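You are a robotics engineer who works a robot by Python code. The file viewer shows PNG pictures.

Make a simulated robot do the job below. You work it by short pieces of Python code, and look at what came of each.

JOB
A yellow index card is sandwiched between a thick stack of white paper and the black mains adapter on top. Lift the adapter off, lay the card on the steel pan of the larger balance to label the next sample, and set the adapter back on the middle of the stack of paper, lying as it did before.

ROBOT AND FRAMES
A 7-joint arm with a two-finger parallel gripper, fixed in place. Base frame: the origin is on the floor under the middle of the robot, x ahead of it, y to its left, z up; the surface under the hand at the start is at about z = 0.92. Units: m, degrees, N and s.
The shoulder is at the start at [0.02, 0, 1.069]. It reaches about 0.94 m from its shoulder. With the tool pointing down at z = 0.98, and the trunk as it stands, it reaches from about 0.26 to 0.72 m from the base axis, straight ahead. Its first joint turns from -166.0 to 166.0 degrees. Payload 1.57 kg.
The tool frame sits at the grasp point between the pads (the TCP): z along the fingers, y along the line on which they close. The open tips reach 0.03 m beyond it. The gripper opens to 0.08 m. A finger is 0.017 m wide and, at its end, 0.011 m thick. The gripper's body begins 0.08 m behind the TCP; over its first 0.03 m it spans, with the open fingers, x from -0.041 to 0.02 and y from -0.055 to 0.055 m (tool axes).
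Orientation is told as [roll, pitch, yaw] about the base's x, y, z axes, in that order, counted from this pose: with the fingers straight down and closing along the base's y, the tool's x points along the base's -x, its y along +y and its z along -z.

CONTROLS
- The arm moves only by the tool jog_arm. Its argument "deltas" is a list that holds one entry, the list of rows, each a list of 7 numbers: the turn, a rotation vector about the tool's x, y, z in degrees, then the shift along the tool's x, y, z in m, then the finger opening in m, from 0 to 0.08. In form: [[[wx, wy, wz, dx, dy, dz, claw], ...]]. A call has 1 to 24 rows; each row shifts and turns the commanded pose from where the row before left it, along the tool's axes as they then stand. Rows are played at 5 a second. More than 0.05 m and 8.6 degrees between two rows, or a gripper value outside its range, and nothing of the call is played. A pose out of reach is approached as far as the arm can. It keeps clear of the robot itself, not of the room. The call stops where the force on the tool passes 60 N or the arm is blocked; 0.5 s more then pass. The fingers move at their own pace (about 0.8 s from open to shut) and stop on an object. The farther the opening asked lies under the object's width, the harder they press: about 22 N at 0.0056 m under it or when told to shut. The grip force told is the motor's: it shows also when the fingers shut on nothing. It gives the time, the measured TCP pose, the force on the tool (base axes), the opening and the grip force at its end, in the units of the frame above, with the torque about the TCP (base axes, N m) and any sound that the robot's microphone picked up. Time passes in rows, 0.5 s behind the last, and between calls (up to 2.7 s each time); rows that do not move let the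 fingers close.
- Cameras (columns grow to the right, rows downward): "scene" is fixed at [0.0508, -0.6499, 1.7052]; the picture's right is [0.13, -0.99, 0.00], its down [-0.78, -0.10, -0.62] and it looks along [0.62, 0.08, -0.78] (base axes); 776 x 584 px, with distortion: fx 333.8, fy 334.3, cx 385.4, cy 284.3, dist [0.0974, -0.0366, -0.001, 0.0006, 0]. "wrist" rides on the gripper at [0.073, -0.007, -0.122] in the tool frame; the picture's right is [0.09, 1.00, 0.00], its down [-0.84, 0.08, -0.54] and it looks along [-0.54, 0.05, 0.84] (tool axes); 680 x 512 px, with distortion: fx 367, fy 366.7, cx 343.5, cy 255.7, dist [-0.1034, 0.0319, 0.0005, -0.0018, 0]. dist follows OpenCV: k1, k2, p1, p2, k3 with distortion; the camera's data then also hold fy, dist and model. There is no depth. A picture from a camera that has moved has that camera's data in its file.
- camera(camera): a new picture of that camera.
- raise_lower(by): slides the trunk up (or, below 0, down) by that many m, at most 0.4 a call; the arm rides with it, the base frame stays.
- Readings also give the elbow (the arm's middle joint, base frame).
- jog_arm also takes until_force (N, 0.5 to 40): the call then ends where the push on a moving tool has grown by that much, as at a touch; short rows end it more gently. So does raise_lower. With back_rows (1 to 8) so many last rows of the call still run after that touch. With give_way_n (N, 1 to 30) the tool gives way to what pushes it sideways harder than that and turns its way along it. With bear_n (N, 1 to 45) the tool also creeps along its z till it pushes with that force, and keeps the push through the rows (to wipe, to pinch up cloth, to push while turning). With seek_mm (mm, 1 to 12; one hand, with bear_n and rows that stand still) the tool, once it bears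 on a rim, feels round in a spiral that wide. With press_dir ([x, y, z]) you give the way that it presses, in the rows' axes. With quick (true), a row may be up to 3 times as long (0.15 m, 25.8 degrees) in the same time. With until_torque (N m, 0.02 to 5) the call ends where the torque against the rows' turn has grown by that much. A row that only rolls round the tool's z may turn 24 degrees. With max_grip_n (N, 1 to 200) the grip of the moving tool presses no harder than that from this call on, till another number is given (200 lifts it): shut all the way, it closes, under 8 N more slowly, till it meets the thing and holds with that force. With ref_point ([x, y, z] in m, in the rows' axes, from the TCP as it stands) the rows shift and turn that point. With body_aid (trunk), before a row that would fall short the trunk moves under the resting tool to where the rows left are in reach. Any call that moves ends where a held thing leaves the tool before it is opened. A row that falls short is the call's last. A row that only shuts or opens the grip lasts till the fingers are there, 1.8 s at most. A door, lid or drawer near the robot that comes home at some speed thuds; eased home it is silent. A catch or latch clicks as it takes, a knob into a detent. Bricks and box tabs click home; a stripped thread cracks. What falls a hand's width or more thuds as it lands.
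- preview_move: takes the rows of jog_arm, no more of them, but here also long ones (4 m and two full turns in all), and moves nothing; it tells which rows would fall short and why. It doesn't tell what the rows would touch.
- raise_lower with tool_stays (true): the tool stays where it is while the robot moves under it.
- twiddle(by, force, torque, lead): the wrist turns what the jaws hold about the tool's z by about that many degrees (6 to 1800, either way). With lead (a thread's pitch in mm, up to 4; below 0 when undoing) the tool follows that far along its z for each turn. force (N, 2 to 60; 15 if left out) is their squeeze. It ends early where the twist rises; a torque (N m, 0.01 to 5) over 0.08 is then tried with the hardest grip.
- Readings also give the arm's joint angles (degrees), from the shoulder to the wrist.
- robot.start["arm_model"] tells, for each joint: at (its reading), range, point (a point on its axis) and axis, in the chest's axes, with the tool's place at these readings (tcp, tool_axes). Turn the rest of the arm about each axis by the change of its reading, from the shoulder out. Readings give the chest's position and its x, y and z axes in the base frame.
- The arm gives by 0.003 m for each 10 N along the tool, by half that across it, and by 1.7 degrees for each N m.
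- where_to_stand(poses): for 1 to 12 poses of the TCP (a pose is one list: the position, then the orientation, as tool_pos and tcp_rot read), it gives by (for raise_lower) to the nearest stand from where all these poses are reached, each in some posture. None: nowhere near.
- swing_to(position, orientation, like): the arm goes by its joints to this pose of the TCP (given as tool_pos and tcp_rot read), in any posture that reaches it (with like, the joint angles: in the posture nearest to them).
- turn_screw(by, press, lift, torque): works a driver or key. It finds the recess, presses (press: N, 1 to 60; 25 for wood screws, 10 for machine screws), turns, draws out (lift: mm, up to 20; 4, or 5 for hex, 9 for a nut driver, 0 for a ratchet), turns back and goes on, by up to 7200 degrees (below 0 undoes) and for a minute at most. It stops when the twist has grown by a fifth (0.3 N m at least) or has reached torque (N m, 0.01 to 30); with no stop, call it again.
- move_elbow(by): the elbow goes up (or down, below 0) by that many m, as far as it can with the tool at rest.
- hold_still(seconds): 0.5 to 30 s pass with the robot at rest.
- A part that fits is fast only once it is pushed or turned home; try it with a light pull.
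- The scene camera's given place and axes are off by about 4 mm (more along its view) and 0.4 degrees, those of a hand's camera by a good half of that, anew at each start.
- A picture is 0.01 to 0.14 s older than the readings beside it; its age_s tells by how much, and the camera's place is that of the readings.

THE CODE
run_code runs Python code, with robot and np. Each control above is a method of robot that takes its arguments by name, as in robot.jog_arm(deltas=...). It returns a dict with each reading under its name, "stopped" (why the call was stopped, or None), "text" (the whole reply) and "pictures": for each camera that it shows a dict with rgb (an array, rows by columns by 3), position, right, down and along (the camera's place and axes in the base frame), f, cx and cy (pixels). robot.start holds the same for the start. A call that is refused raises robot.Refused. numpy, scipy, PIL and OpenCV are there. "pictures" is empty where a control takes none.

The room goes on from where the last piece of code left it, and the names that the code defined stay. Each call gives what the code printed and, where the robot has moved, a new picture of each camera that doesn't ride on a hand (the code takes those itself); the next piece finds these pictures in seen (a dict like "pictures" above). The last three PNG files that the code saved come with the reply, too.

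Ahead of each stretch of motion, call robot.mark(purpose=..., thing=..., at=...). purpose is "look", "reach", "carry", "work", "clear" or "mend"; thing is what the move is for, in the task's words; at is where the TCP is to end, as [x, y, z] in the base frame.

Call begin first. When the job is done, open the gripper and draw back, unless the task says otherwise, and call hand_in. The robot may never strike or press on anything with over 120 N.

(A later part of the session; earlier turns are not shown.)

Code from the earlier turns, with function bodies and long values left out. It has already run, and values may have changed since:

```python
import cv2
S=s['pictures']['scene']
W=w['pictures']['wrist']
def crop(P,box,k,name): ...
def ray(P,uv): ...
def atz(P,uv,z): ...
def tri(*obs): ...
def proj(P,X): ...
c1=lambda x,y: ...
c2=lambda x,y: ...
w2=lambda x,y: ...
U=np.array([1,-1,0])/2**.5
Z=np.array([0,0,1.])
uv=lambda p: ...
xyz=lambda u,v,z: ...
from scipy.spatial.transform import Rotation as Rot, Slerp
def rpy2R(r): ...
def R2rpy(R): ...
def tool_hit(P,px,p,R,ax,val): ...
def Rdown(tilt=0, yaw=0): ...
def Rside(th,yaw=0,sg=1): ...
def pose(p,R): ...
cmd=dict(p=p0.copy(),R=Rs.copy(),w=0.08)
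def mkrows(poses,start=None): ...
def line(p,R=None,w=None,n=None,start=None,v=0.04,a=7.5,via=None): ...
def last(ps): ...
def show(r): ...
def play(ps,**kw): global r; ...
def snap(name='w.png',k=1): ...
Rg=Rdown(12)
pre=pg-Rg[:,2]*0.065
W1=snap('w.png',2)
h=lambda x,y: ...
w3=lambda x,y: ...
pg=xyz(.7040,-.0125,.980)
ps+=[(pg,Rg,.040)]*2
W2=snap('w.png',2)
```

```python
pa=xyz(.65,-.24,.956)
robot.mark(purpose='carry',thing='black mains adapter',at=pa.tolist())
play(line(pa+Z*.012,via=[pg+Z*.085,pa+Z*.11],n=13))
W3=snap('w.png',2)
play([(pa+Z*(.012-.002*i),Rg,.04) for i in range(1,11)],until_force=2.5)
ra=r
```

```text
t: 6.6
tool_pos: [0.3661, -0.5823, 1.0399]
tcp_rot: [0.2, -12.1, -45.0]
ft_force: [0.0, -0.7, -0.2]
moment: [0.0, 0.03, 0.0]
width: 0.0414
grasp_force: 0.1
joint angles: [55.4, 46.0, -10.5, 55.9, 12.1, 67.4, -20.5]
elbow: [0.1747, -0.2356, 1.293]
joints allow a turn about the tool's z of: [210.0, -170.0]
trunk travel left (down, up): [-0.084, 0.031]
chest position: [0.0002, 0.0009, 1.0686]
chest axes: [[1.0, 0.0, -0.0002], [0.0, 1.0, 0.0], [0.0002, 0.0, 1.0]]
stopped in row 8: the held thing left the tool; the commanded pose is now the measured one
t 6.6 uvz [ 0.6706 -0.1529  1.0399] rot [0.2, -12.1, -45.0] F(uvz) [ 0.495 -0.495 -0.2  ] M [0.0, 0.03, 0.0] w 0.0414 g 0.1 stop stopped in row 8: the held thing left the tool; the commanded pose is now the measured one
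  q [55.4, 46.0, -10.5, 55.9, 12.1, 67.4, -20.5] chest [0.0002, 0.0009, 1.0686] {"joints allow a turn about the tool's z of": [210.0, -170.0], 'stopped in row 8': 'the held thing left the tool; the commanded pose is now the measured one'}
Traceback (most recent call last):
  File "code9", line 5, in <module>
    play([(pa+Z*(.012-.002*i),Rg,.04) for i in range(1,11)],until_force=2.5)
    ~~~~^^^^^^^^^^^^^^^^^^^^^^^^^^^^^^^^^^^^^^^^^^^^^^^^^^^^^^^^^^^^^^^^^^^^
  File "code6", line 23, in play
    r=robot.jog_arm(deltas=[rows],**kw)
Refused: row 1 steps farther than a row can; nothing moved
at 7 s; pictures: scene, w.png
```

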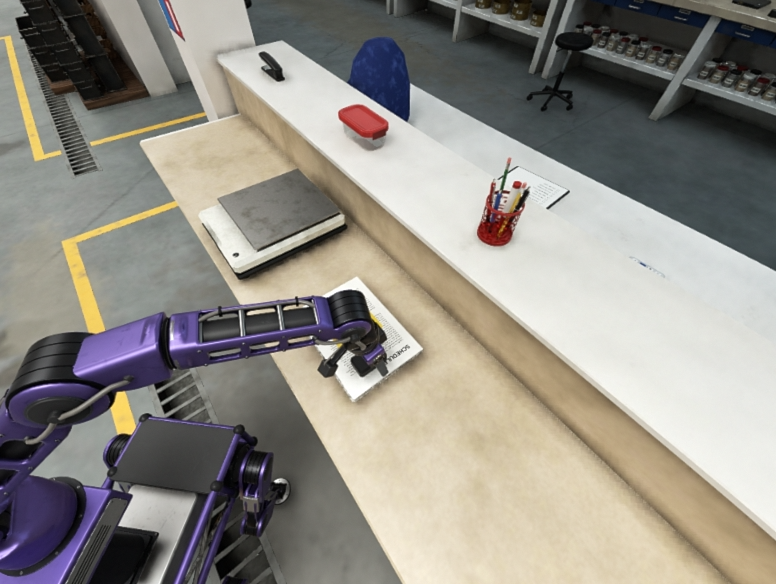

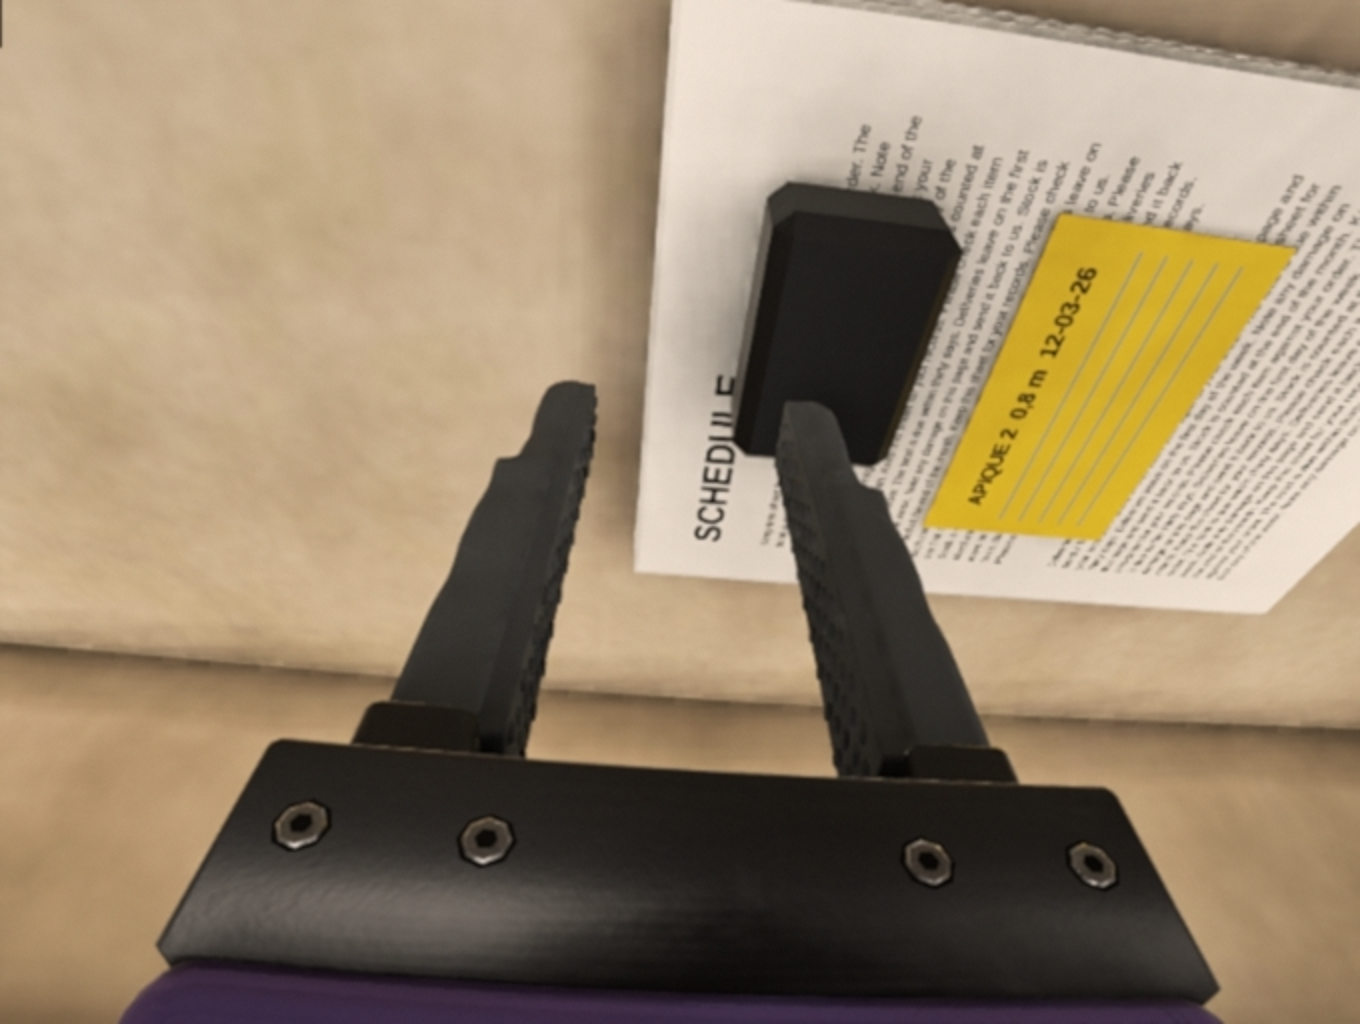

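```python
W3=snap('w.png',2)
zs=.944
print('card',np.array([uv(atz(W3,h(*a),zs)) for a in [(1058,212),(1298,248),(1099,541),(922,526)]]))
for a,b,c in [((1058,212),(548,78),(495,79)),((1298,248),(850,111),(921,126)),((922,526),(560,462),None),((1099,541),(768,479),None),((635,571),(289,517),(210,611)),((1268,613),(1010,571),(1071,672))]:
    x,e=tri((W3,h(*a)),(W1,h(*b)),*([(W2,h(*c))] if c else []));print(uv(x),np.round(e,4))
print('stack front',np.array([uv(atz(W3,h(*a),zs)) for a in [(810,0),(1100,45),(1358,88)]]))
print('stack front bottom',np.array([uv(atz(W3,h(*a),.92)) for a in [(935,0),(1100,27),(1358,73)]]))
print('ad bottom',np.array([uv(atz(W3,h(*a),zs)) for a in [(789,181),(933,200)]]))
print('ad top',np.array([uv(atz(W3,h(*a),zs+.028)) for a in [(797,211),(947,231),(872,465),(748,455),(775,228),(962,251),(735,442),(886,457)]]))
print('ad top before',np.array([uv(atz(W2,h(*a),zs+.028)) for a in [(592,279),(828,303),(759,595),(590,583),(566,300),(846,329)]]))
g=lambda P:dict(P,rgb=(255*(P['rgb']/255.)**.5).astype(np.uint8))
crop(g(W3),(340,70,510,250),5,'c1.png'); crop(g(W2),(230,90,470,320),4,'c2.png')
```

```text
card [[ 0.6448 -0.0517  0.944 ]
 [ 0.6451  0.0252  0.944 ]
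 [ 0.7724  0.0247  0.944 ]
 [ 0.7716 -0.0517  0.944 ]]
[ 0.6449 -0.0512  0.9431] [0.0002 0.0004 0.0003]
[0.6451 0.0253 0.9439] [0.     0.0001 0.0002]
[ 0.7723 -0.0513  0.9433] [0.0001 0.0001]
[0.7724 0.0248 0.9439] [0. 0.]
[ 0.8122 -0.1629  0.9434] [0.0005 0.0005 0.0002]
[0.814  0.1357 0.9427] [0.0009 0.0006 0.0007]
stack front [[ 0.6029 -0.1309  0.944 ]
 [ 0.6033 -0.0586  0.944 ]
 [ 0.6037  0.0123  0.944 ]]
stack front bottom [[ 0.6022 -0.0949  0.92  ]
 [ 0.6025 -0.0485  0.92  ]
 [ 0.6036  0.03    0.92  ]]
ad bottom [[ 0.6457 -0.1283  0.944 ]
 [ 0.6462 -0.088   0.944 ]]
ad top [[ 0.6428 -0.1295  0.972 ]
 [ 0.6433 -0.0922  0.972 ]
 [ 0.7193 -0.091   0.972 ]
 [ 0.7195 -0.13    0.972 ]
 [ 0.6475 -0.134   0.972 ]
 [ 0.6479 -0.0868  0.972 ]
 [ 0.7148 -0.1347  0.972 ]
 [ 0.7156 -0.0875  0.972 ]]
ad top before [[ 0.6673 -0.0309  0.972 ]
 [ 0.6676  0.009   0.972 ]
 [ 0.7467  0.0096  0.972 ]
 [ 0.7467 -0.0315  0.972 ]
 [ 0.6716 -0.0354  0.972 ]
 [ 0.6723  0.0132  0.972 ]]
at 7 s; pictures: w.png, c1.png, c2.png
```

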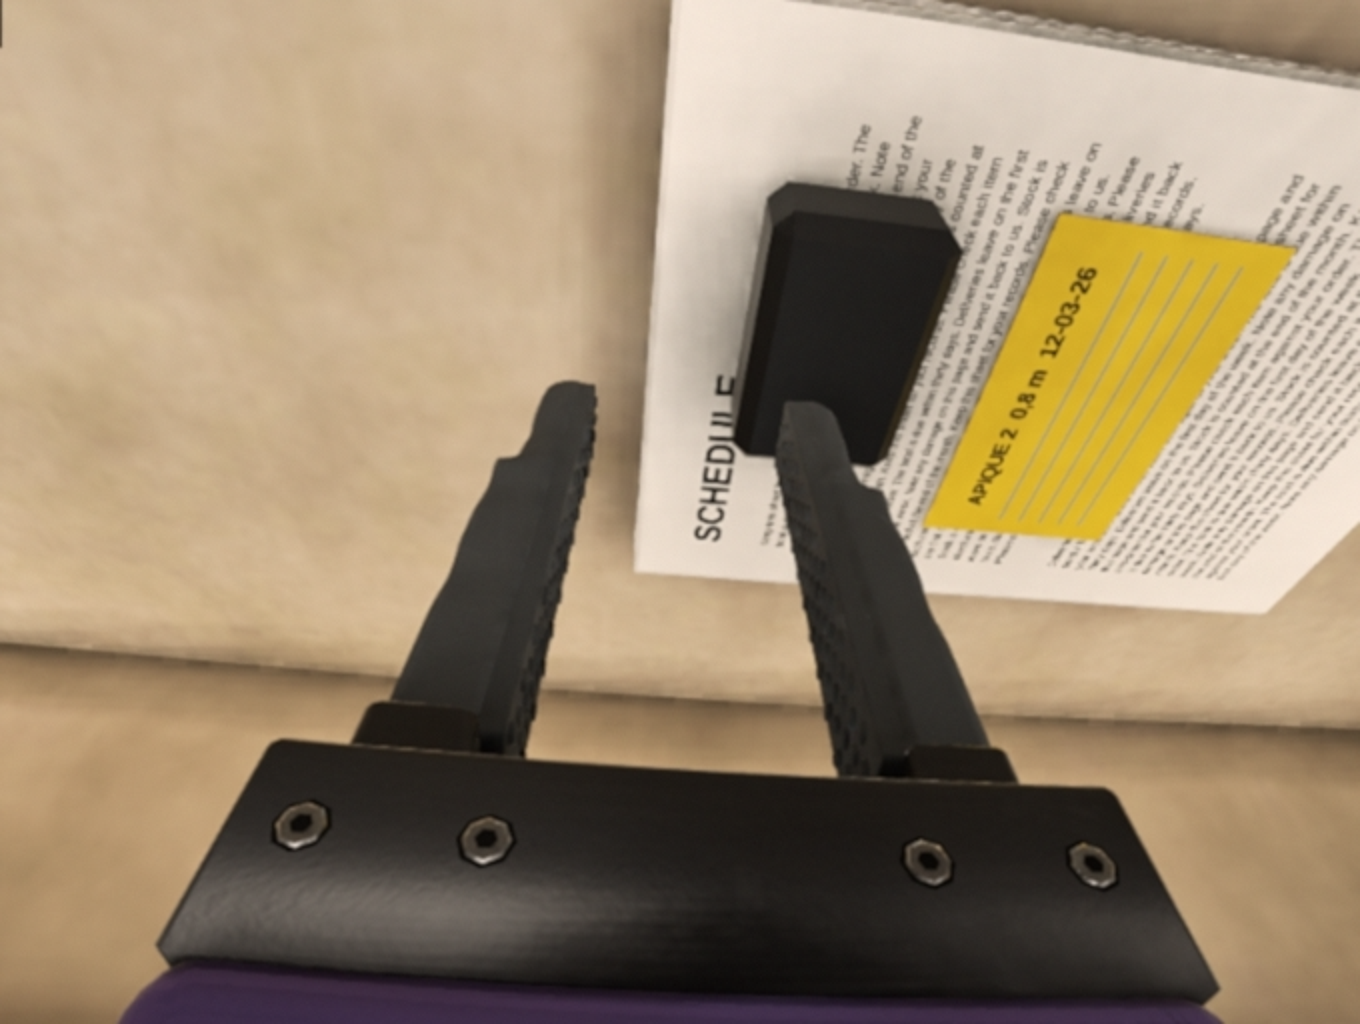

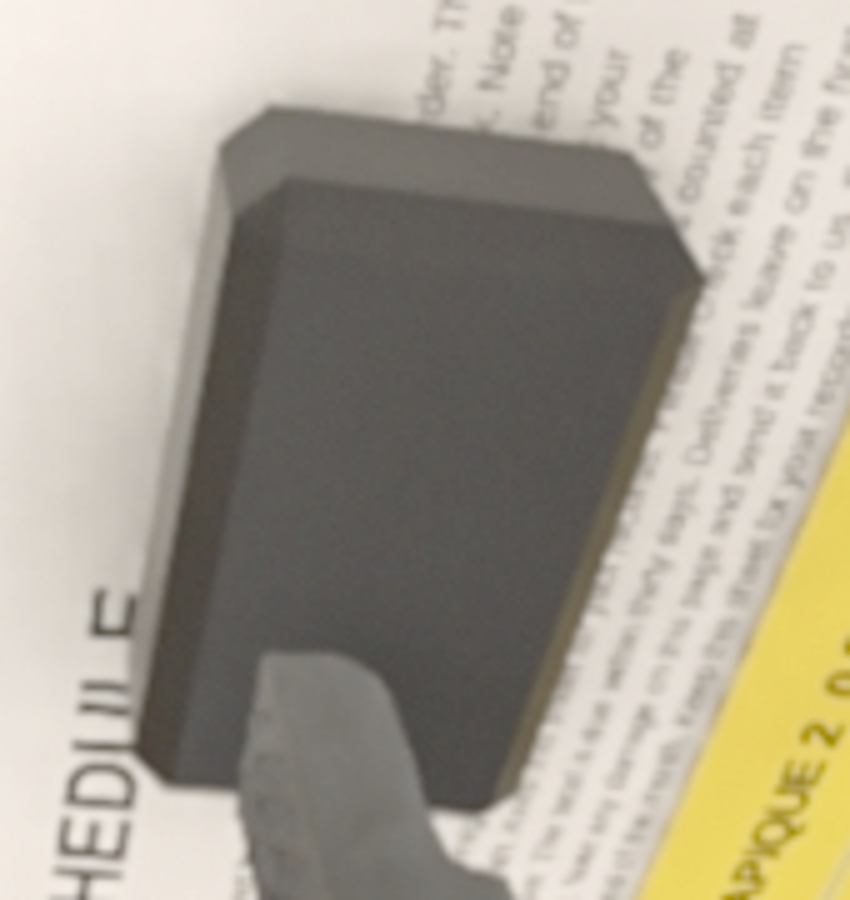

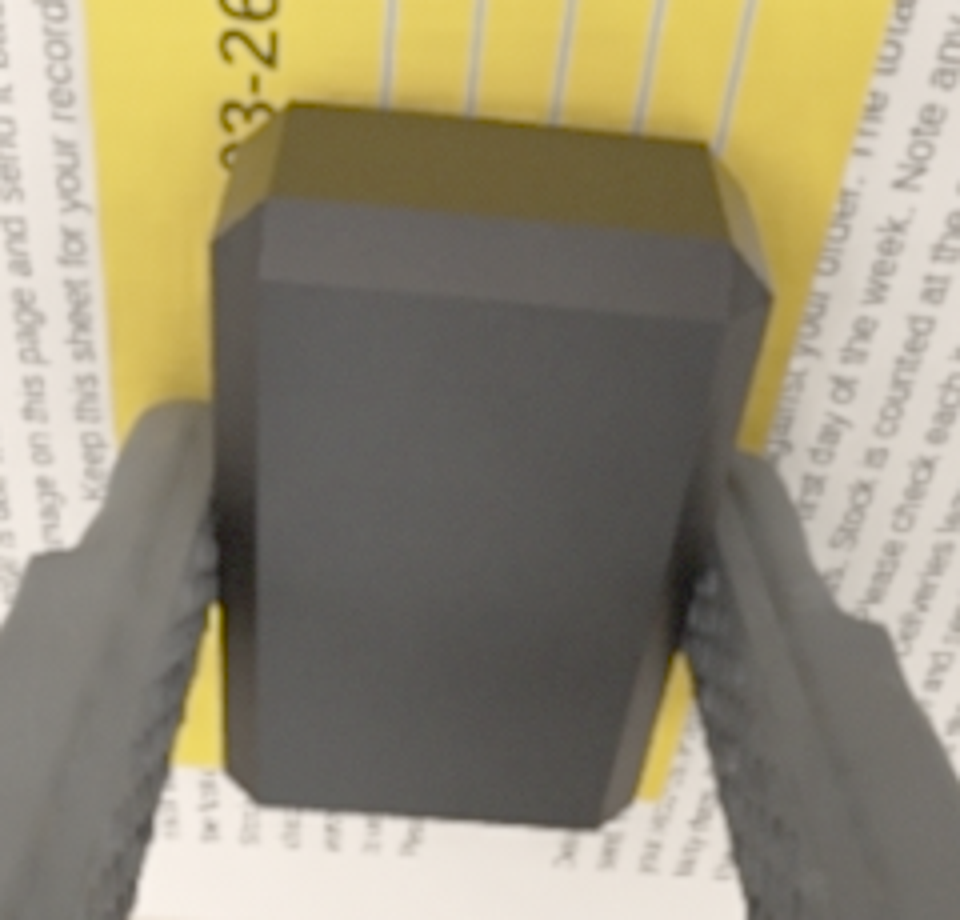

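```python
pc=xyz(.712,-.0125,.976)
robot.mark(purpose='reach',thing='yellow index card',at=pc.tolist())
r=play(line(pc+Z*.009,Rg,.03,via=[pc+Z*.075],n=8),max_grip_n=200)
if not r['stopped']:
    r=play([(pc+Z*(.009-.0015*i),Rg,.03) for i in range(1,12)],until_force=2.5)
W4=snap('w.png',2)
```

```text
t 8.5 uvz [ 0.7123 -0.0117  0.9869] rot [0.0, -12.1, -45.0] F(uvz) [-0.7071  0.4243  0.3   ] M [0.02, 0.01, 0.03] w 0.0314 g 0.1 stop None
  q [42.5, 52.1, -10.7, 53.6, 10.3, 63.1, -7.0] chest [0.0001, 0.0009, 1.0686] {"joints allow a turn about the tool's z of": [190.0, -180.0]}
t: 10.6
tool_pos: [0.4943, -0.513, 0.9774]
tcp_rot: [0.0, -12.1, -45.0]
ft_force: [-0.1, 0.5, -0.2]
moment: [0.01, 0.0, 0.0]
width: 0.0314
grasp_force: 0.0
joint angles: [42.5, 52.5, -10.6, 54.3, 10.4, 62.0, -7.1]
elbow: [0.2422, -0.2137, 1.2633]
joints allow a turn about the tool's z of: [190.0, -180.0]
trunk travel left (down, up): [-0.085, 0.03]
chest position: [0.0001, 0.0009, 1.0685]
chest axes: [[1.0, 0.0, 0.0], [0.0, 1.0, 0.0], [0.0, 0.0, 1.0]]
stopped in row 8: the force on the tool changed by as much as was asked; the commanded pose now lies on the row's line, as far along as the tool got
t 10.6 uvz [ 0.7123 -0.0132  0.9774] rot [0.0, -12.1, -45.0] F(uvz) [-0.4243  0.2828 -0.2   ] M [0.01, 0.0, 0.0] w 0.0314 g 0.0 stop stopped in row 8: the force on the tool changed by as much as was asked; the commanded pose now lies on the row's line, as far along as the tool got
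  q [42.5, 52.5, -10.6, 54.3, 10.4, 62.0, -7.1] chest [0.0001, 0.0009, 1.0685] {"joints allow a turn about the tool's z of": [190.0, -180.0], 'stopped in row 8': "the force on the tool changed by as much as was asked; the commanded pose now lies on the row's line, as far along as the tool got"}
at 11 s; pictures: scene, w.png
```

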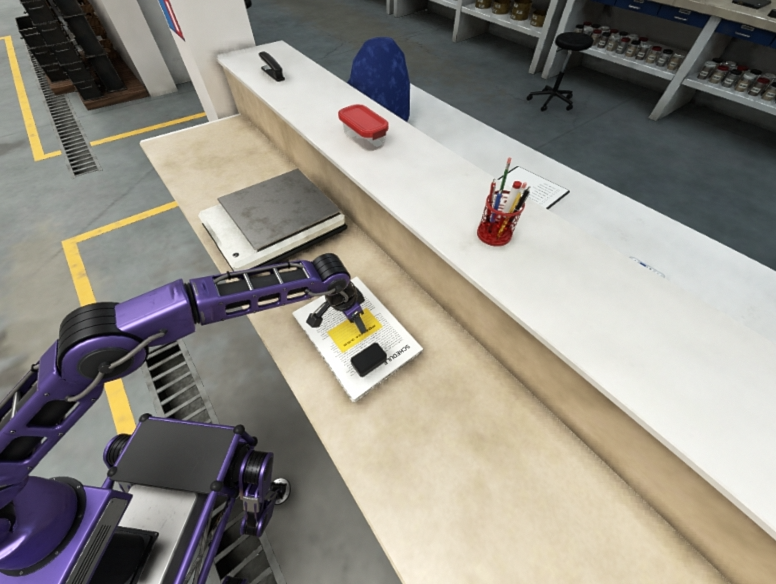

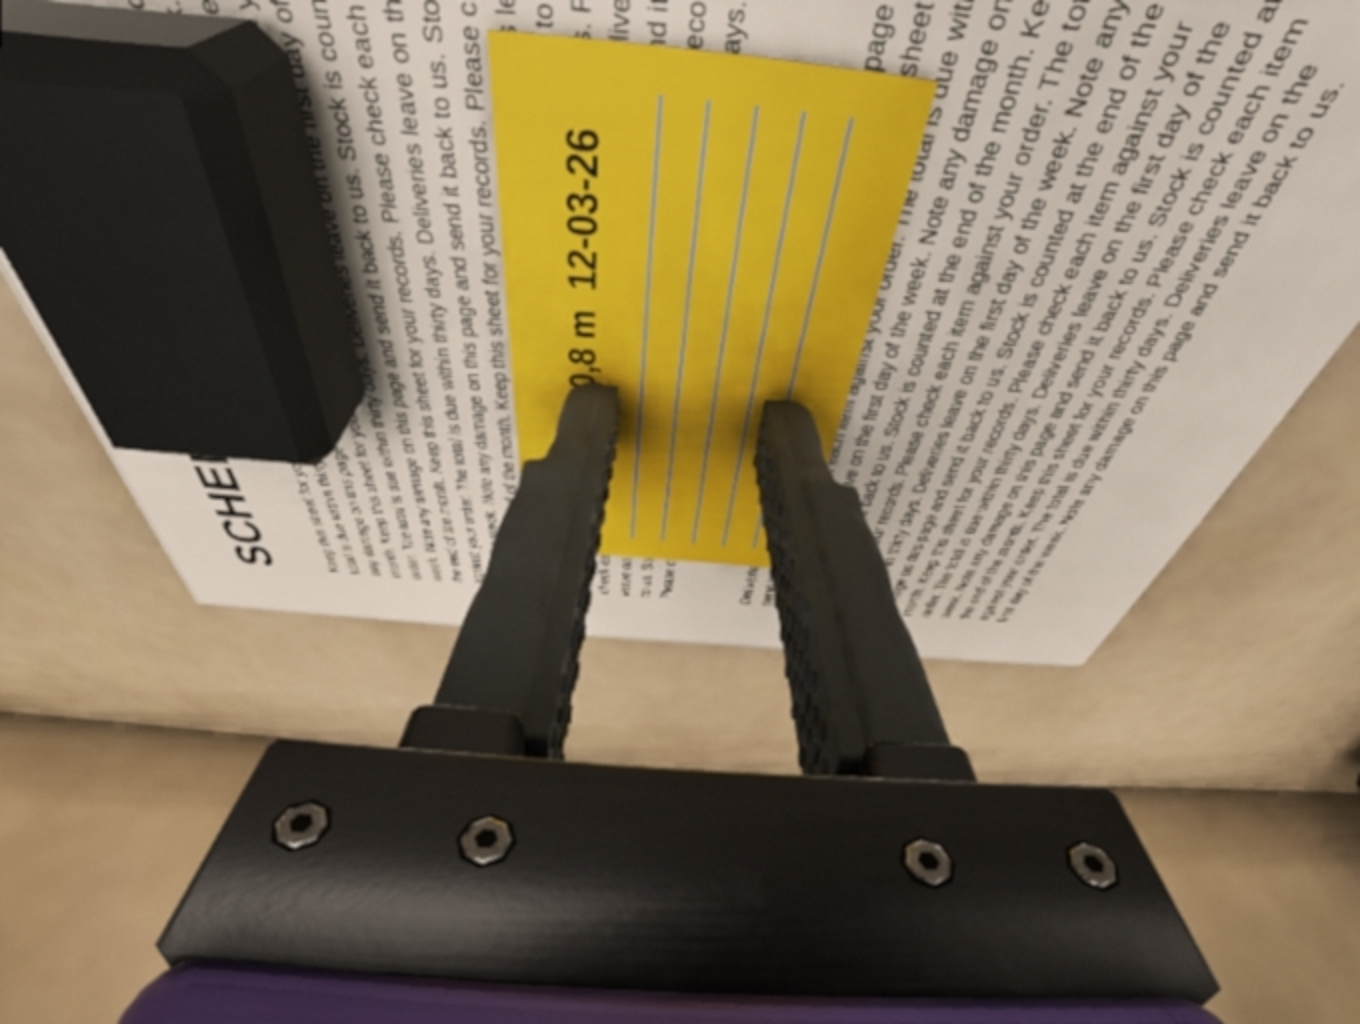

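```python
pe=xyz(.624,-.013,.976)
robot.mark(purpose='work',thing='yellow index card',at=pe.tolist())
p=cmd['p'].copy();R=cmd['R'].copy()
ds=np.cumsum([0,0,0,.002,.005,.007,.007,.007,.007,.005])
r=play([(p-U*d,R,.03) for d in ds],bear_n=4,press_dir=(R.T@-Z).tolist())
W5=snap('w.png',2)
```

```text
t: 12.9
tool_pos: [0.4653, -0.4835, 0.9767]
tcp_rot: [0.0, -12.2, -45.0]
ft_force: [0.6, -1.3, 3.9]
moment: [0.01, 0.01, -0.02]
width: 0.0314
grasp_force: 0.1
joint angles: [41.4, 44.5, -10.8, 69.3, 10.1, 55.0, -8.3]
elbow: [0.2249, -0.1885, 1.3014]
joints allow a turn about the tool's z of: [200.0, -190.0]
trunk travel left (down, up): [-0.085, 0.03]
chest position: [-0.0001, 0.0011, 1.0685]
chest axes: [[1.0, 0.0, 0.0002], [0.0, 1.0, -0.0002], [-0.0002, 0.0002, 1.0]]
t 12.9 uvz [ 0.6709 -0.0129  0.9767] rot [0.0, -12.2, -45.0] F(uvz) [ 1.3435 -0.495   3.9   ] M [0.01, 0.01, -0.02] w 0.0314 g 0.1 stop None
  q [41.4, 44.5, -10.8, 69.3, 10.1, 55.0, -8.3] chest [-0.0001, 0.0011, 1.0685] {"joints allow a turn about the tool's z of": [200.0, -190.0]}
at 13 s; pictures: scene, w.png
```

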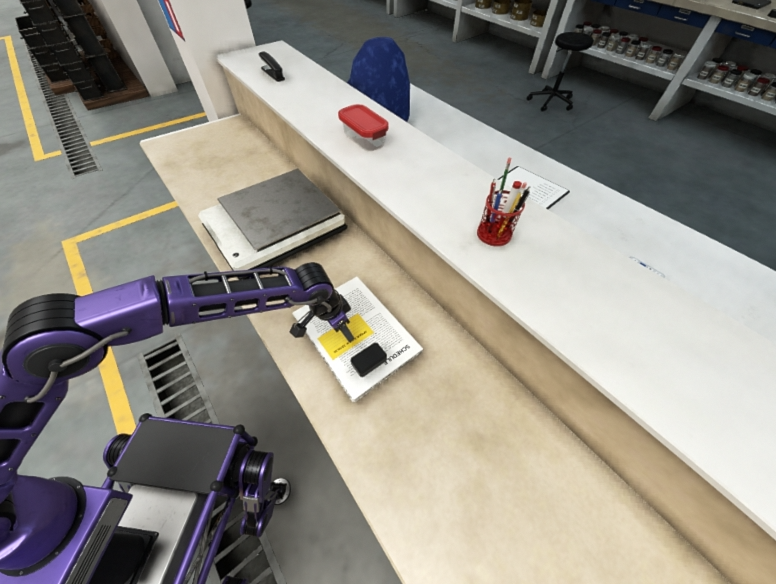

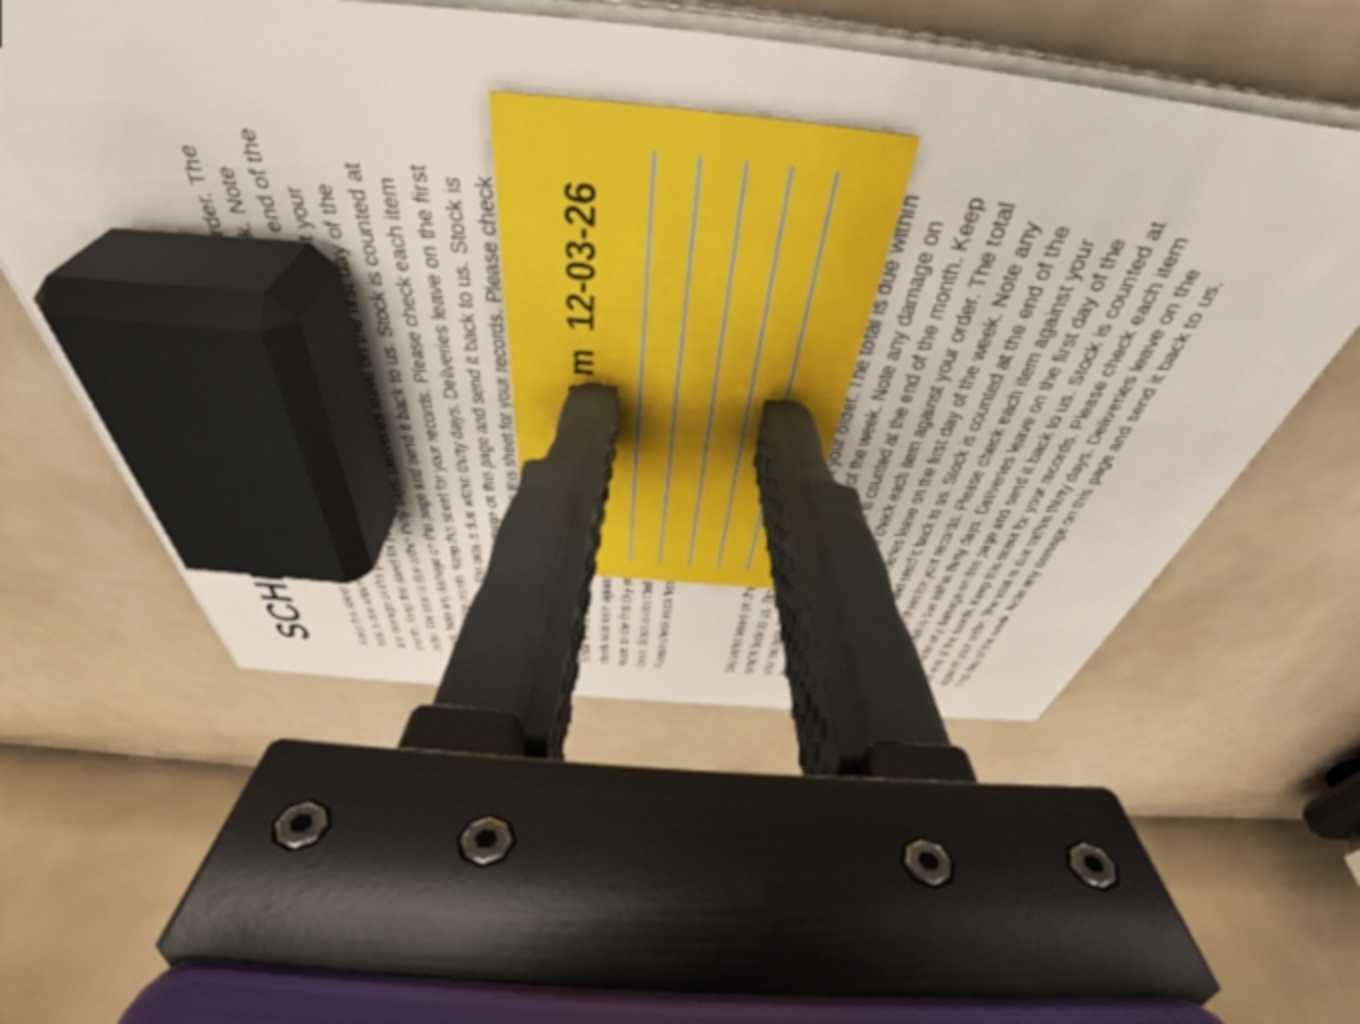

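```python
print('card',np.array([uv(atz(W5,h(*a),zs)) for a in [(490,91),(920,137)]]))
print('stack',np.array([uv(atz(W5,h(*a),zs)) for a in [(345,0),(720,35),(1100,88),(238,667),(1037,720)]]))
print('tips',np.array([uv(atz(W5,h(*a),zs)) for a in [(615,386),(765,402),(618,440)]]))
p=cmd['p'].copy();R=cmd['R'].copy()
ds=np.cumsum([.002,.004,.005,.005,.005,.005,.005,.005,.005,.005,.004,.003])
r=play([(p-U*d,R,.03) for d in ds],bear_n=4,press_dir=(R.T@-Z).tolist())
W6=snap('w.png',2)
```

```text
card [[ 0.6139 -0.052   0.944 ]
 [ 0.6141  0.0247  0.944 ]]
stack [[ 0.6013 -0.0749  0.944 ]
 [ 0.6017 -0.013   0.944 ]
 [ 0.6018  0.0538  0.944 ]
 [ 0.8103 -0.1633  0.944 ]
 [ 0.8112  0.1346  0.944 ]]
tips [[ 0.6749 -0.0287  0.944 ]
 [ 0.6758  0.0062  0.944 ]
 [ 0.6908 -0.0276  0.944 ]]
t: 15.7
tool_pos: [0.4285, -0.4464, 0.9779]
tcp_rot: [0.0, -12.1, -45.0]
ft_force: [0.9, -1.8, 3.6]
moment: [-0.04, 0.0, 0.0]
width: 0.0314
grasp_force: 0.0
joint angles: [40.3, 35.8, -11.0, 84.7, 9.7, 48.2, -9.4]
elbow: [0.1981, -0.1616, 1.3413]
joints allow a turn about the tool's z of: [210.0, -200.0]
trunk travel left (down, up): [-0.085, 0.03]
chest position: [0.0, 0.001, 1.0685]
chest axes: [[1.0, 0.0, 0.0001], [0.0, 1.0, -0.0001], [-0.0001, 0.0001, 1.0]]
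t 15.7 uvz [ 0.6186 -0.0127  0.9779] rot [0.0, -12.1, -45.0] F(uvz) [ 1.9092 -0.6364  3.6   ] M [-0.04, 0.0, 0.0] w 0.0314 g 0.0 stop None
  q [40.3, 35.8, -11.0, 84.7, 9.7, 48.2, -9.4] chest [0.0, 0.001, 1.0685] {"joints allow a turn about the tool's z of": [210.0, -200.0]}
at 16 s; pictures: scene, w.png
```

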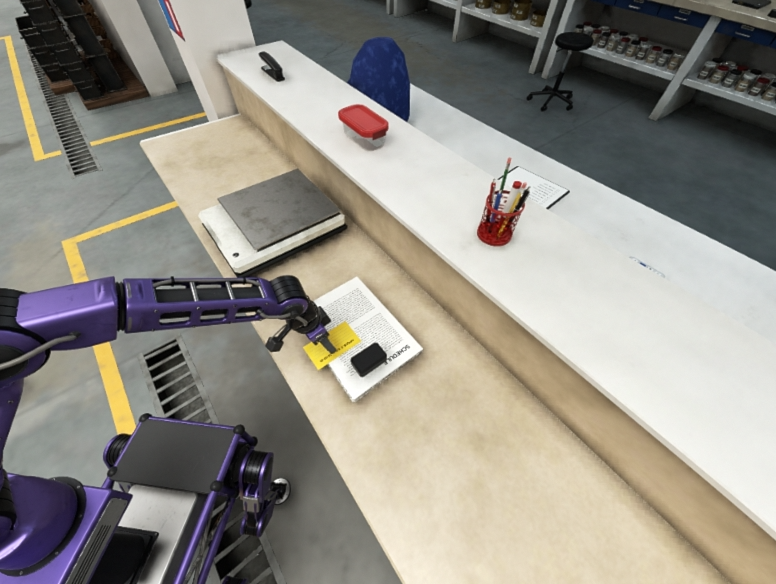

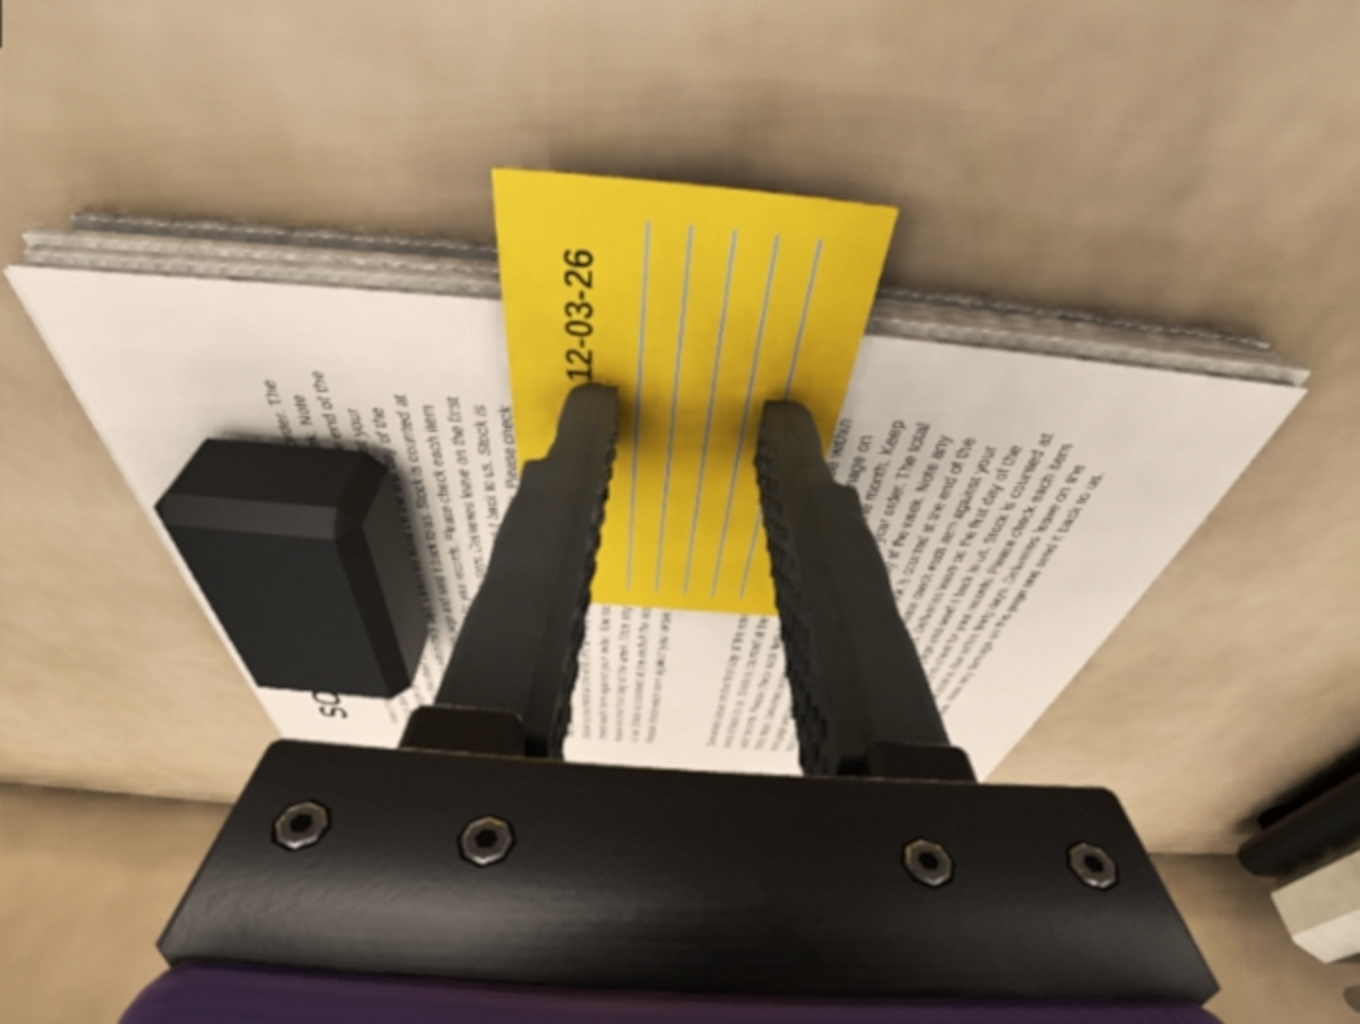

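```python
print('card',np.array([uv(atz(W6,h(*a),zs)) for a in [(493,168),(899,209),(595,603),(775,615)]]))
print('stack',np.array([uv(atz(W6,h(*a),zs)) for a in [(5,267),(500,300),(867,334),(1307,389)]]))
print('tips',np.array([uv(atz(W6,h(*a),zs)) for a in [(615,386),(765,402),(618,440)]]))
for z in (.916,.92,.924):
    print(z,'stack bottom',np.array([uv(atz(W6,h(*a),z))[:2] for a in [(72,214),(495,246),(885,288),(1270,345)]]).ravel())
    print('  back',[round(uv(atz(P,h(*a),z))[0],4) for P,a in [(W6,(100,791)),(W6,(1180,854)),(W5,(100,752)),(W2,(100,724)),(W1,(100,637)),(W1,(700,685)),(W3,(100,651)),(W3,(700,703)),(W,(120,566))]])
S6=seen['scene']
crop(S6,(185,155,365,295),6,'c1.png');crop(g(W1),(600,270,680,420),6,'c2.png');crop(g(W6),(600,360,680,512),6,'c3.png')
```

```text
card [[ 0.5738 -0.0519  0.944 ]
 [ 0.5737  0.024   0.944 ]
 [ 0.7002 -0.0324  0.944 ]
 [ 0.6997  0.0224  0.944 ]]
stack [[ 0.6013 -0.1591  0.944 ]
 [ 0.6011 -0.0526  0.944 ]
 [ 0.601   0.0248  0.944 ]
 [ 0.6017  0.1325  0.944 ]]
tips [[ 0.6204 -0.0282  0.944 ]
 [ 0.6212  0.0061  0.944 ]
 [ 0.6361 -0.0271  0.944 ]]
0.916 stack bottom [ 0.6018 -0.1627  0.6027 -0.0598  0.6038  0.0347  0.606   0.143 ]
  back [np.float64(0.9552), np.float64(0.9592), np.float64(0.9586), np.float64(0.9605), np.float64(0.9582), np.float64(0.9598), np.float64(0.9543), np.float64(0.9604), np.float64(0.9568)]
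0.92 stack bottom [ 0.5999 -0.1592  0.6008 -0.0588  0.6019  0.0334  0.604   0.1391]
  back [np.float64(0.9447), np.float64(0.9486), np.float64(0.9494), np.float64(0.9522), np.float64(0.9518), np.float64(0.9534), np.float64(0.9477), np.float64(0.9537), np.float64(0.9517)]
0.924 stack bottom [ 0.598  -0.1557  0.5988 -0.0578  0.5999  0.0322  0.602   0.1352]
  back [np.float64(0.9342), np.float64(0.938), np.float64(0.9402), np.float64(0.9438), np.float64(0.9454), np.float64(0.9469), np.float64(0.9411), np.float64(0.9469), np.float64(0.9466)]
at 16 s; pictures: c1.png, c2.png, c3.png
```

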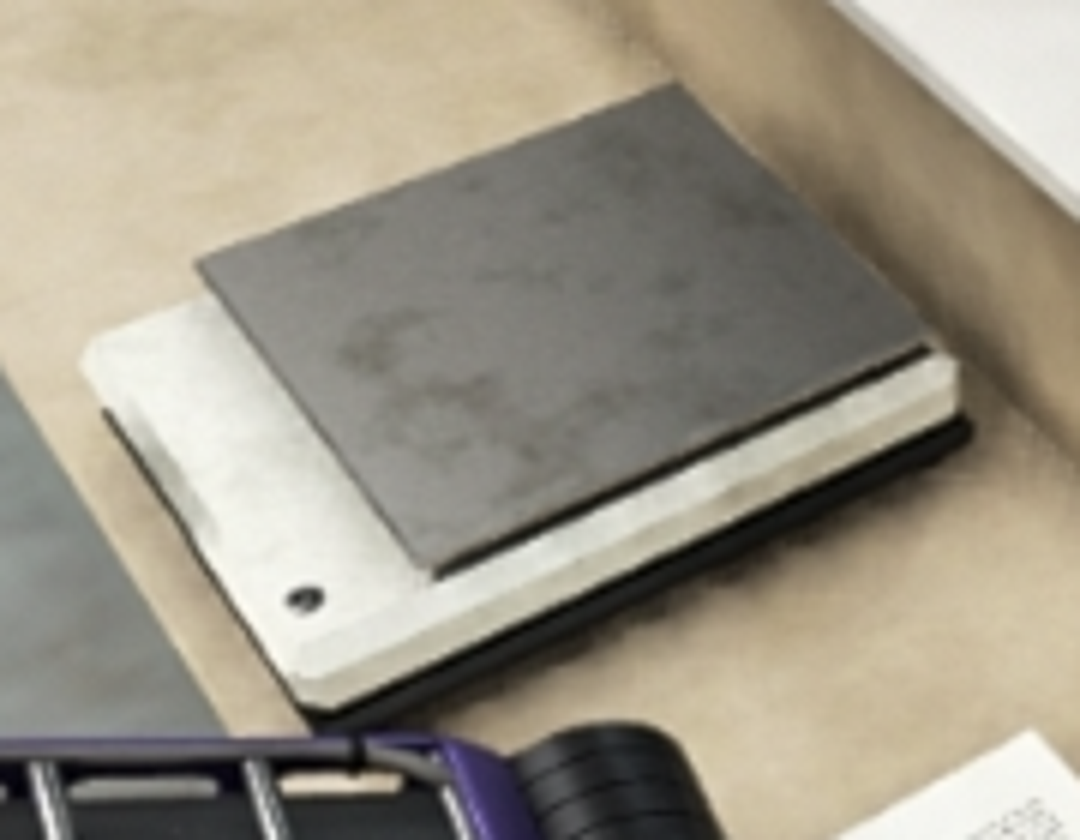

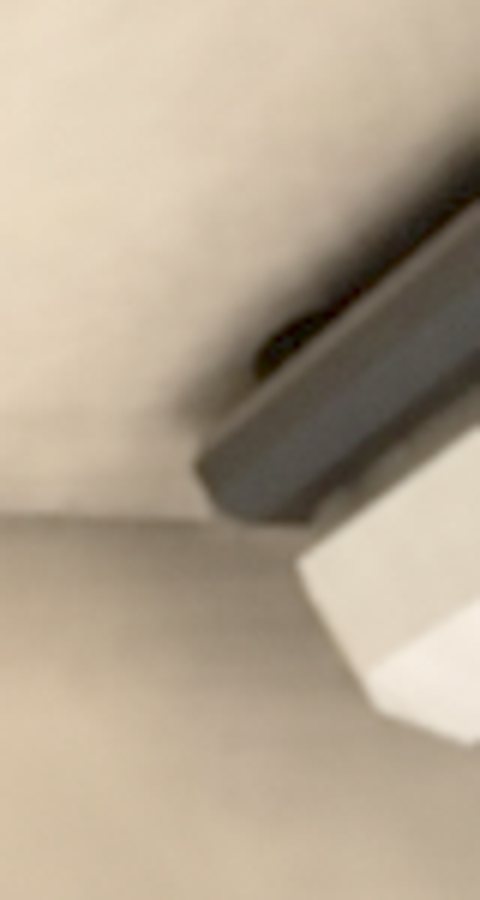

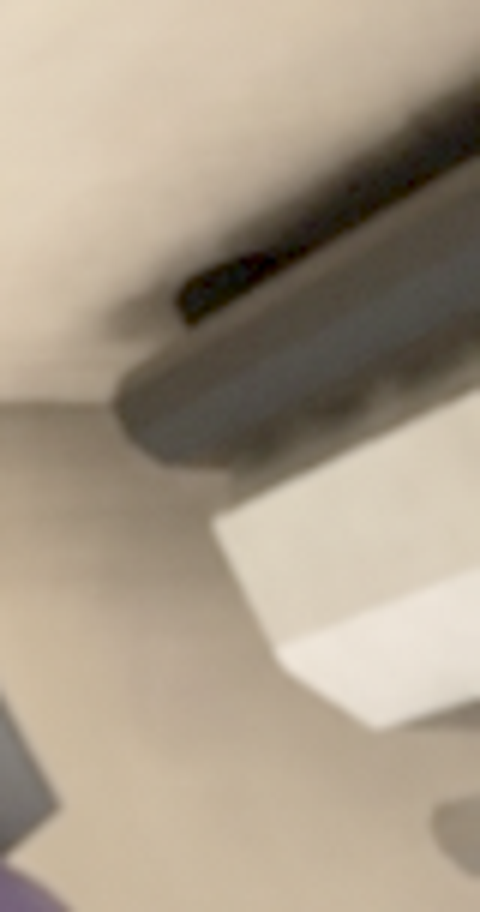

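```python
robot.mark(purpose='work',thing='yellow index card',at=xyz(.6066,-.013,.977).tolist())
p=cmd['p'].copy();R=cmd['R'].copy()
ds=np.cumsum([.001,.002,.0025,.0025,.002,.002])
r=play([(p-U*d,R,.03) for d in ds],bear_n=5,press_dir=(R.T@-Z).tolist())
W7=snap('w.png',2)
def cardpx(P):
    a=P['rgb'].astype(float); m=((a[...,0]+a[...,1])/2-a[...,2]>0.55*(a[...,0]+a[...,1])/2)&(a[...,0]>90)
    n,l,st,_=cv2.connectedComponentsWithStats(m.astype(np.uint8)); k=1+np.argmax(st[1:,4]); return l==k
def cardbox(P,z,m=None):
    m=cardpx(P) if m is None else m
    c=max(cv2.findContours(m.astype(np.uint8),cv2.RETR_EXTERNAL,cv2.CHAIN_APPROX_NONE)[0],key=len)[:,0]
    Q=np.array([uv(atz(P,tuple(x),z))[:2] for x in c.astype(float)]); return cv2.boxPoints(cv2.minAreaRect((Q*1000).astype(np.float32)))
print(cardbox(W6,zs),cardbox(W7,zs))
s6=lambda x,y:(185+(x+.5)/6-.5,155+(y+.5)/6-.5)
a1=lambda x,y:(600+(x+.5)/6-.5,270+(y+.5)/6-.5)
a6=lambda x,y:(600+(x+.5)/6-.5,360+(y+.5)/6-.5)
for o in [((S6,s6(957,413)),(W1,a1(297,565)),(W6,a6(212,522))),((S6,s6(955,378)),(W1,a1(367,680)),(W6,a6(277,652)))]:
    x,e=tri(*o);print(uv(x),e)
x,e=tri((S6,s6(935,345)),(W6,a6(435,835)));print(uv(x),e)
```

```text
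t: 17.3
tool_pos: [0.4201, -0.4395, 0.9776]
tcp_rot: [0.0, -12.2, -45.0]
ft_force: [1.6, -0.6, 6.4]
moment: [-0.09, 0.02, -0.05]
width: 0.0314
grasp_force: 0.1
joint angles: [40.1, 34.1, -11.1, 87.9, 9.6, 46.7, -9.6]
elbow: [0.1918, -0.1551, 1.3491]
joints allow a turn about the tool's z of: [210.0, -210.0]
trunk travel left (down, up): [-0.085, 0.03]
chest position: [0.0, 0.001, 1.0686]
chest axes: [[1.0, 0.0, 0.0002], [0.0, 1.0, -0.0002], [-0.0002, 0.0002, 1.0]]
t 17.3 uvz [ 0.6078 -0.0137  0.9776] rot [0.0, -12.2, -45.0] F(uvz) [1.5556 0.7071 6.4   ] M [-0.09, 0.02, -0.05] w 0.0314 g 0.1 stop None
  q [40.1, 34.1, -11.1, 87.9, 9.6, 46.7, -9.6] chest [0.0, 0.001, 1.0686] {"joints allow a turn about the tool's z of": [210.0, -210.0]}
[[572.5336 -52.6171]
 [699.2554 -53.2733]
 [699.6543  23.7645]
 [572.9325  24.4207]] [[561.7801 -51.852 ]
 [689.5292 -52.1879]
 [689.7331  25.3612]
 [561.9839  25.697 ]]
[0.9008 0.3335 0.9601] [0.0010381341865302984, 0.0019294695203214043, 0.0015233507078204259]
[0.9042 0.3371 0.9804] [0.0010186660744515431, 0.0015612384133335839, 0.0012839420333685015]
[0.8934 0.3376 1.0082] [0.002271253390064135, 0.0022712533900640427]
at 17 s; pictures: scene, w.png
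```

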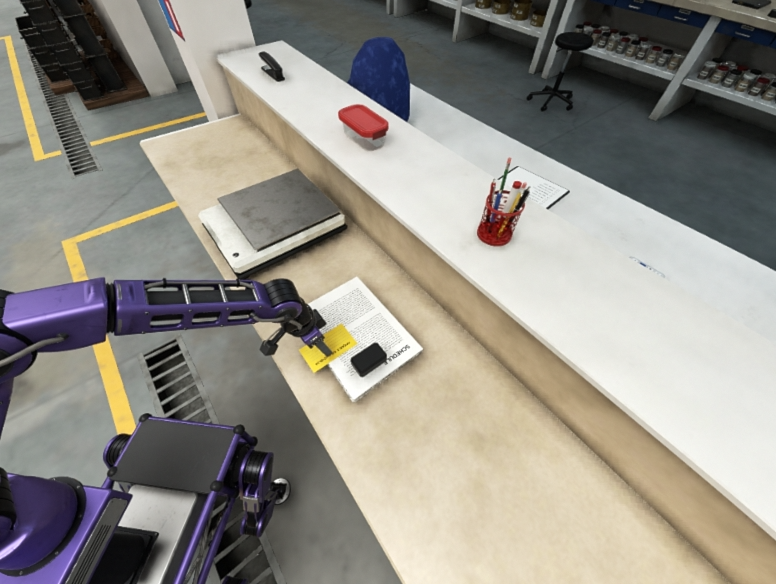

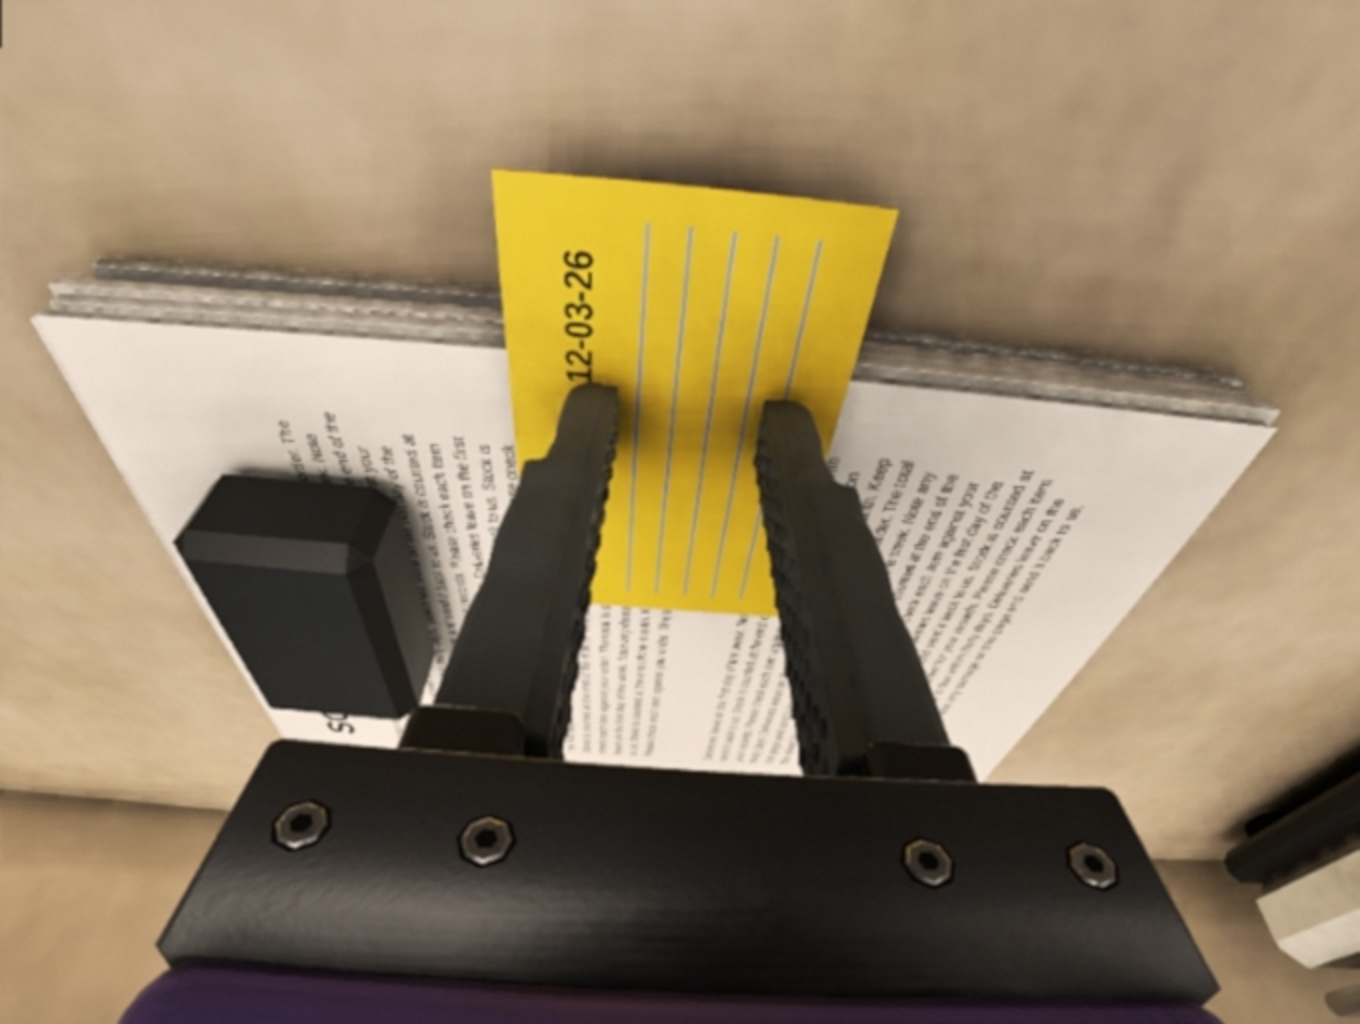

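```python
TH=4
Rc=Rside(TH,0,-1)
TIP=.032
tipg=xyz(.595,-.0135,.9505)
pcg=tipg-Rc[:,2]*TIP
ppre=pcg-U*.043+Z*.003
def body(w):
    P=[]
    for x in (-.041,.02):
        for y in (-.058,.058):
            for z in (-.08,-.11,-.14): P.append((x,y,z))
    for x in (-.012,.009):
        for s_ in (-1,1):
            for t_,z in ((0,.032),(.011,.032),(.015,0),(.018,-.062),(0,0)): P.append((x,s_*(w/2+t_),z))
    for dx in (-.025,.03):
        for dy in (-.025,.025):
            for dz in (-.035,.015): P.append((.073+dx,-.007+dy,-.122+dz))
    for a in np.arange(8)*np.pi/4:
        for z in (-.16,-.22): P.append((.055*np.cos(a),.055*np.sin(a),z))
    return np.array(P)
boxes=dict(counter=([.498,-1,.8],[1,1.3,.92]),stack=([.6,-.165,.92],[.815,.137,.945]),card=([.562,-.052,.944],[.69,.026,.9455]),adapter=([.643,-.136,.944],[.725,-.085,.975]),
  balance=([.52,.32,.92],[.92,.67,.995]),pan=([.61,.335,.92],[.91,.645,1.008]))
def clearance(ps,skip=()):
    out={}
    for k,(lo,hi) in boxes.items():
        if k in skip: continue
        d=[]
        for p,R,w_ in ps:
            X=np.array([uv(x) for x in p+body(w_)@R.T]); e=np.maximum(np.array(lo)-X,X-np.array(hi))
            d.append(np.where((e<0).all(1),e.max(1),np.linalg.norm(np.maximum(e,0),axis=1)).min())
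        out[k]=np.round(np.array(d)*1000).astype(int).tolist()
    for k in out: 
        if min(out[k])<60: print(k,out[k])
p=cmd['p'].copy()
up=[(p+Z*.004,cmd['R'],.03),(p+Z*.014,cmd['R'],.03)]
ps=up+line(ppre,Rc,.024,start=last(up),via=[p+Z*.05-U*.01,ppre+Z*.08-U*.002],n=19)
print(np.abs(np.linalg.norm(np.array(mkrows(ps))[:,:3],axis=1)).max(),uv(ppre),uv(pcg))
clearance(ps+[(pcg,Rc,.024)])
print(robot.preview_move(deltas=[mkrows(ps+[(pcg,Rc,.024)])])['text'])
```

```text
7.791484879153652 [ 0.5201 -0.0135  0.9557] [ 0.5631 -0.0135  0.9527]
counter [28, 38, 39, 41, 45, 49, 53, 56, 57, 57, 56, 53, 48, 42, 36, 29, 22, 17, 13, 10, 9, 6]
stack [3, 13, 14, 16, 20, 24, 29, 34, 39, 44, 46, 48, 49, 50, 50, 50, 50, 49, 49, 49, 49, 6]
card [3, 13, 14, 16, 19, 23, 27, 30, 32, 32, 30, 28, 25, 22, 18, 14, 12, 12, 11, 11, 11, 3]
adapter [48, 48, 48, 48, 48, 49, 54, 60, 68, 75, 82, 88, 93, 97, 100, 102, 105, 107, 108, 109, 109, 78]
every row is in reach
at 17 s; pictures: scene
```

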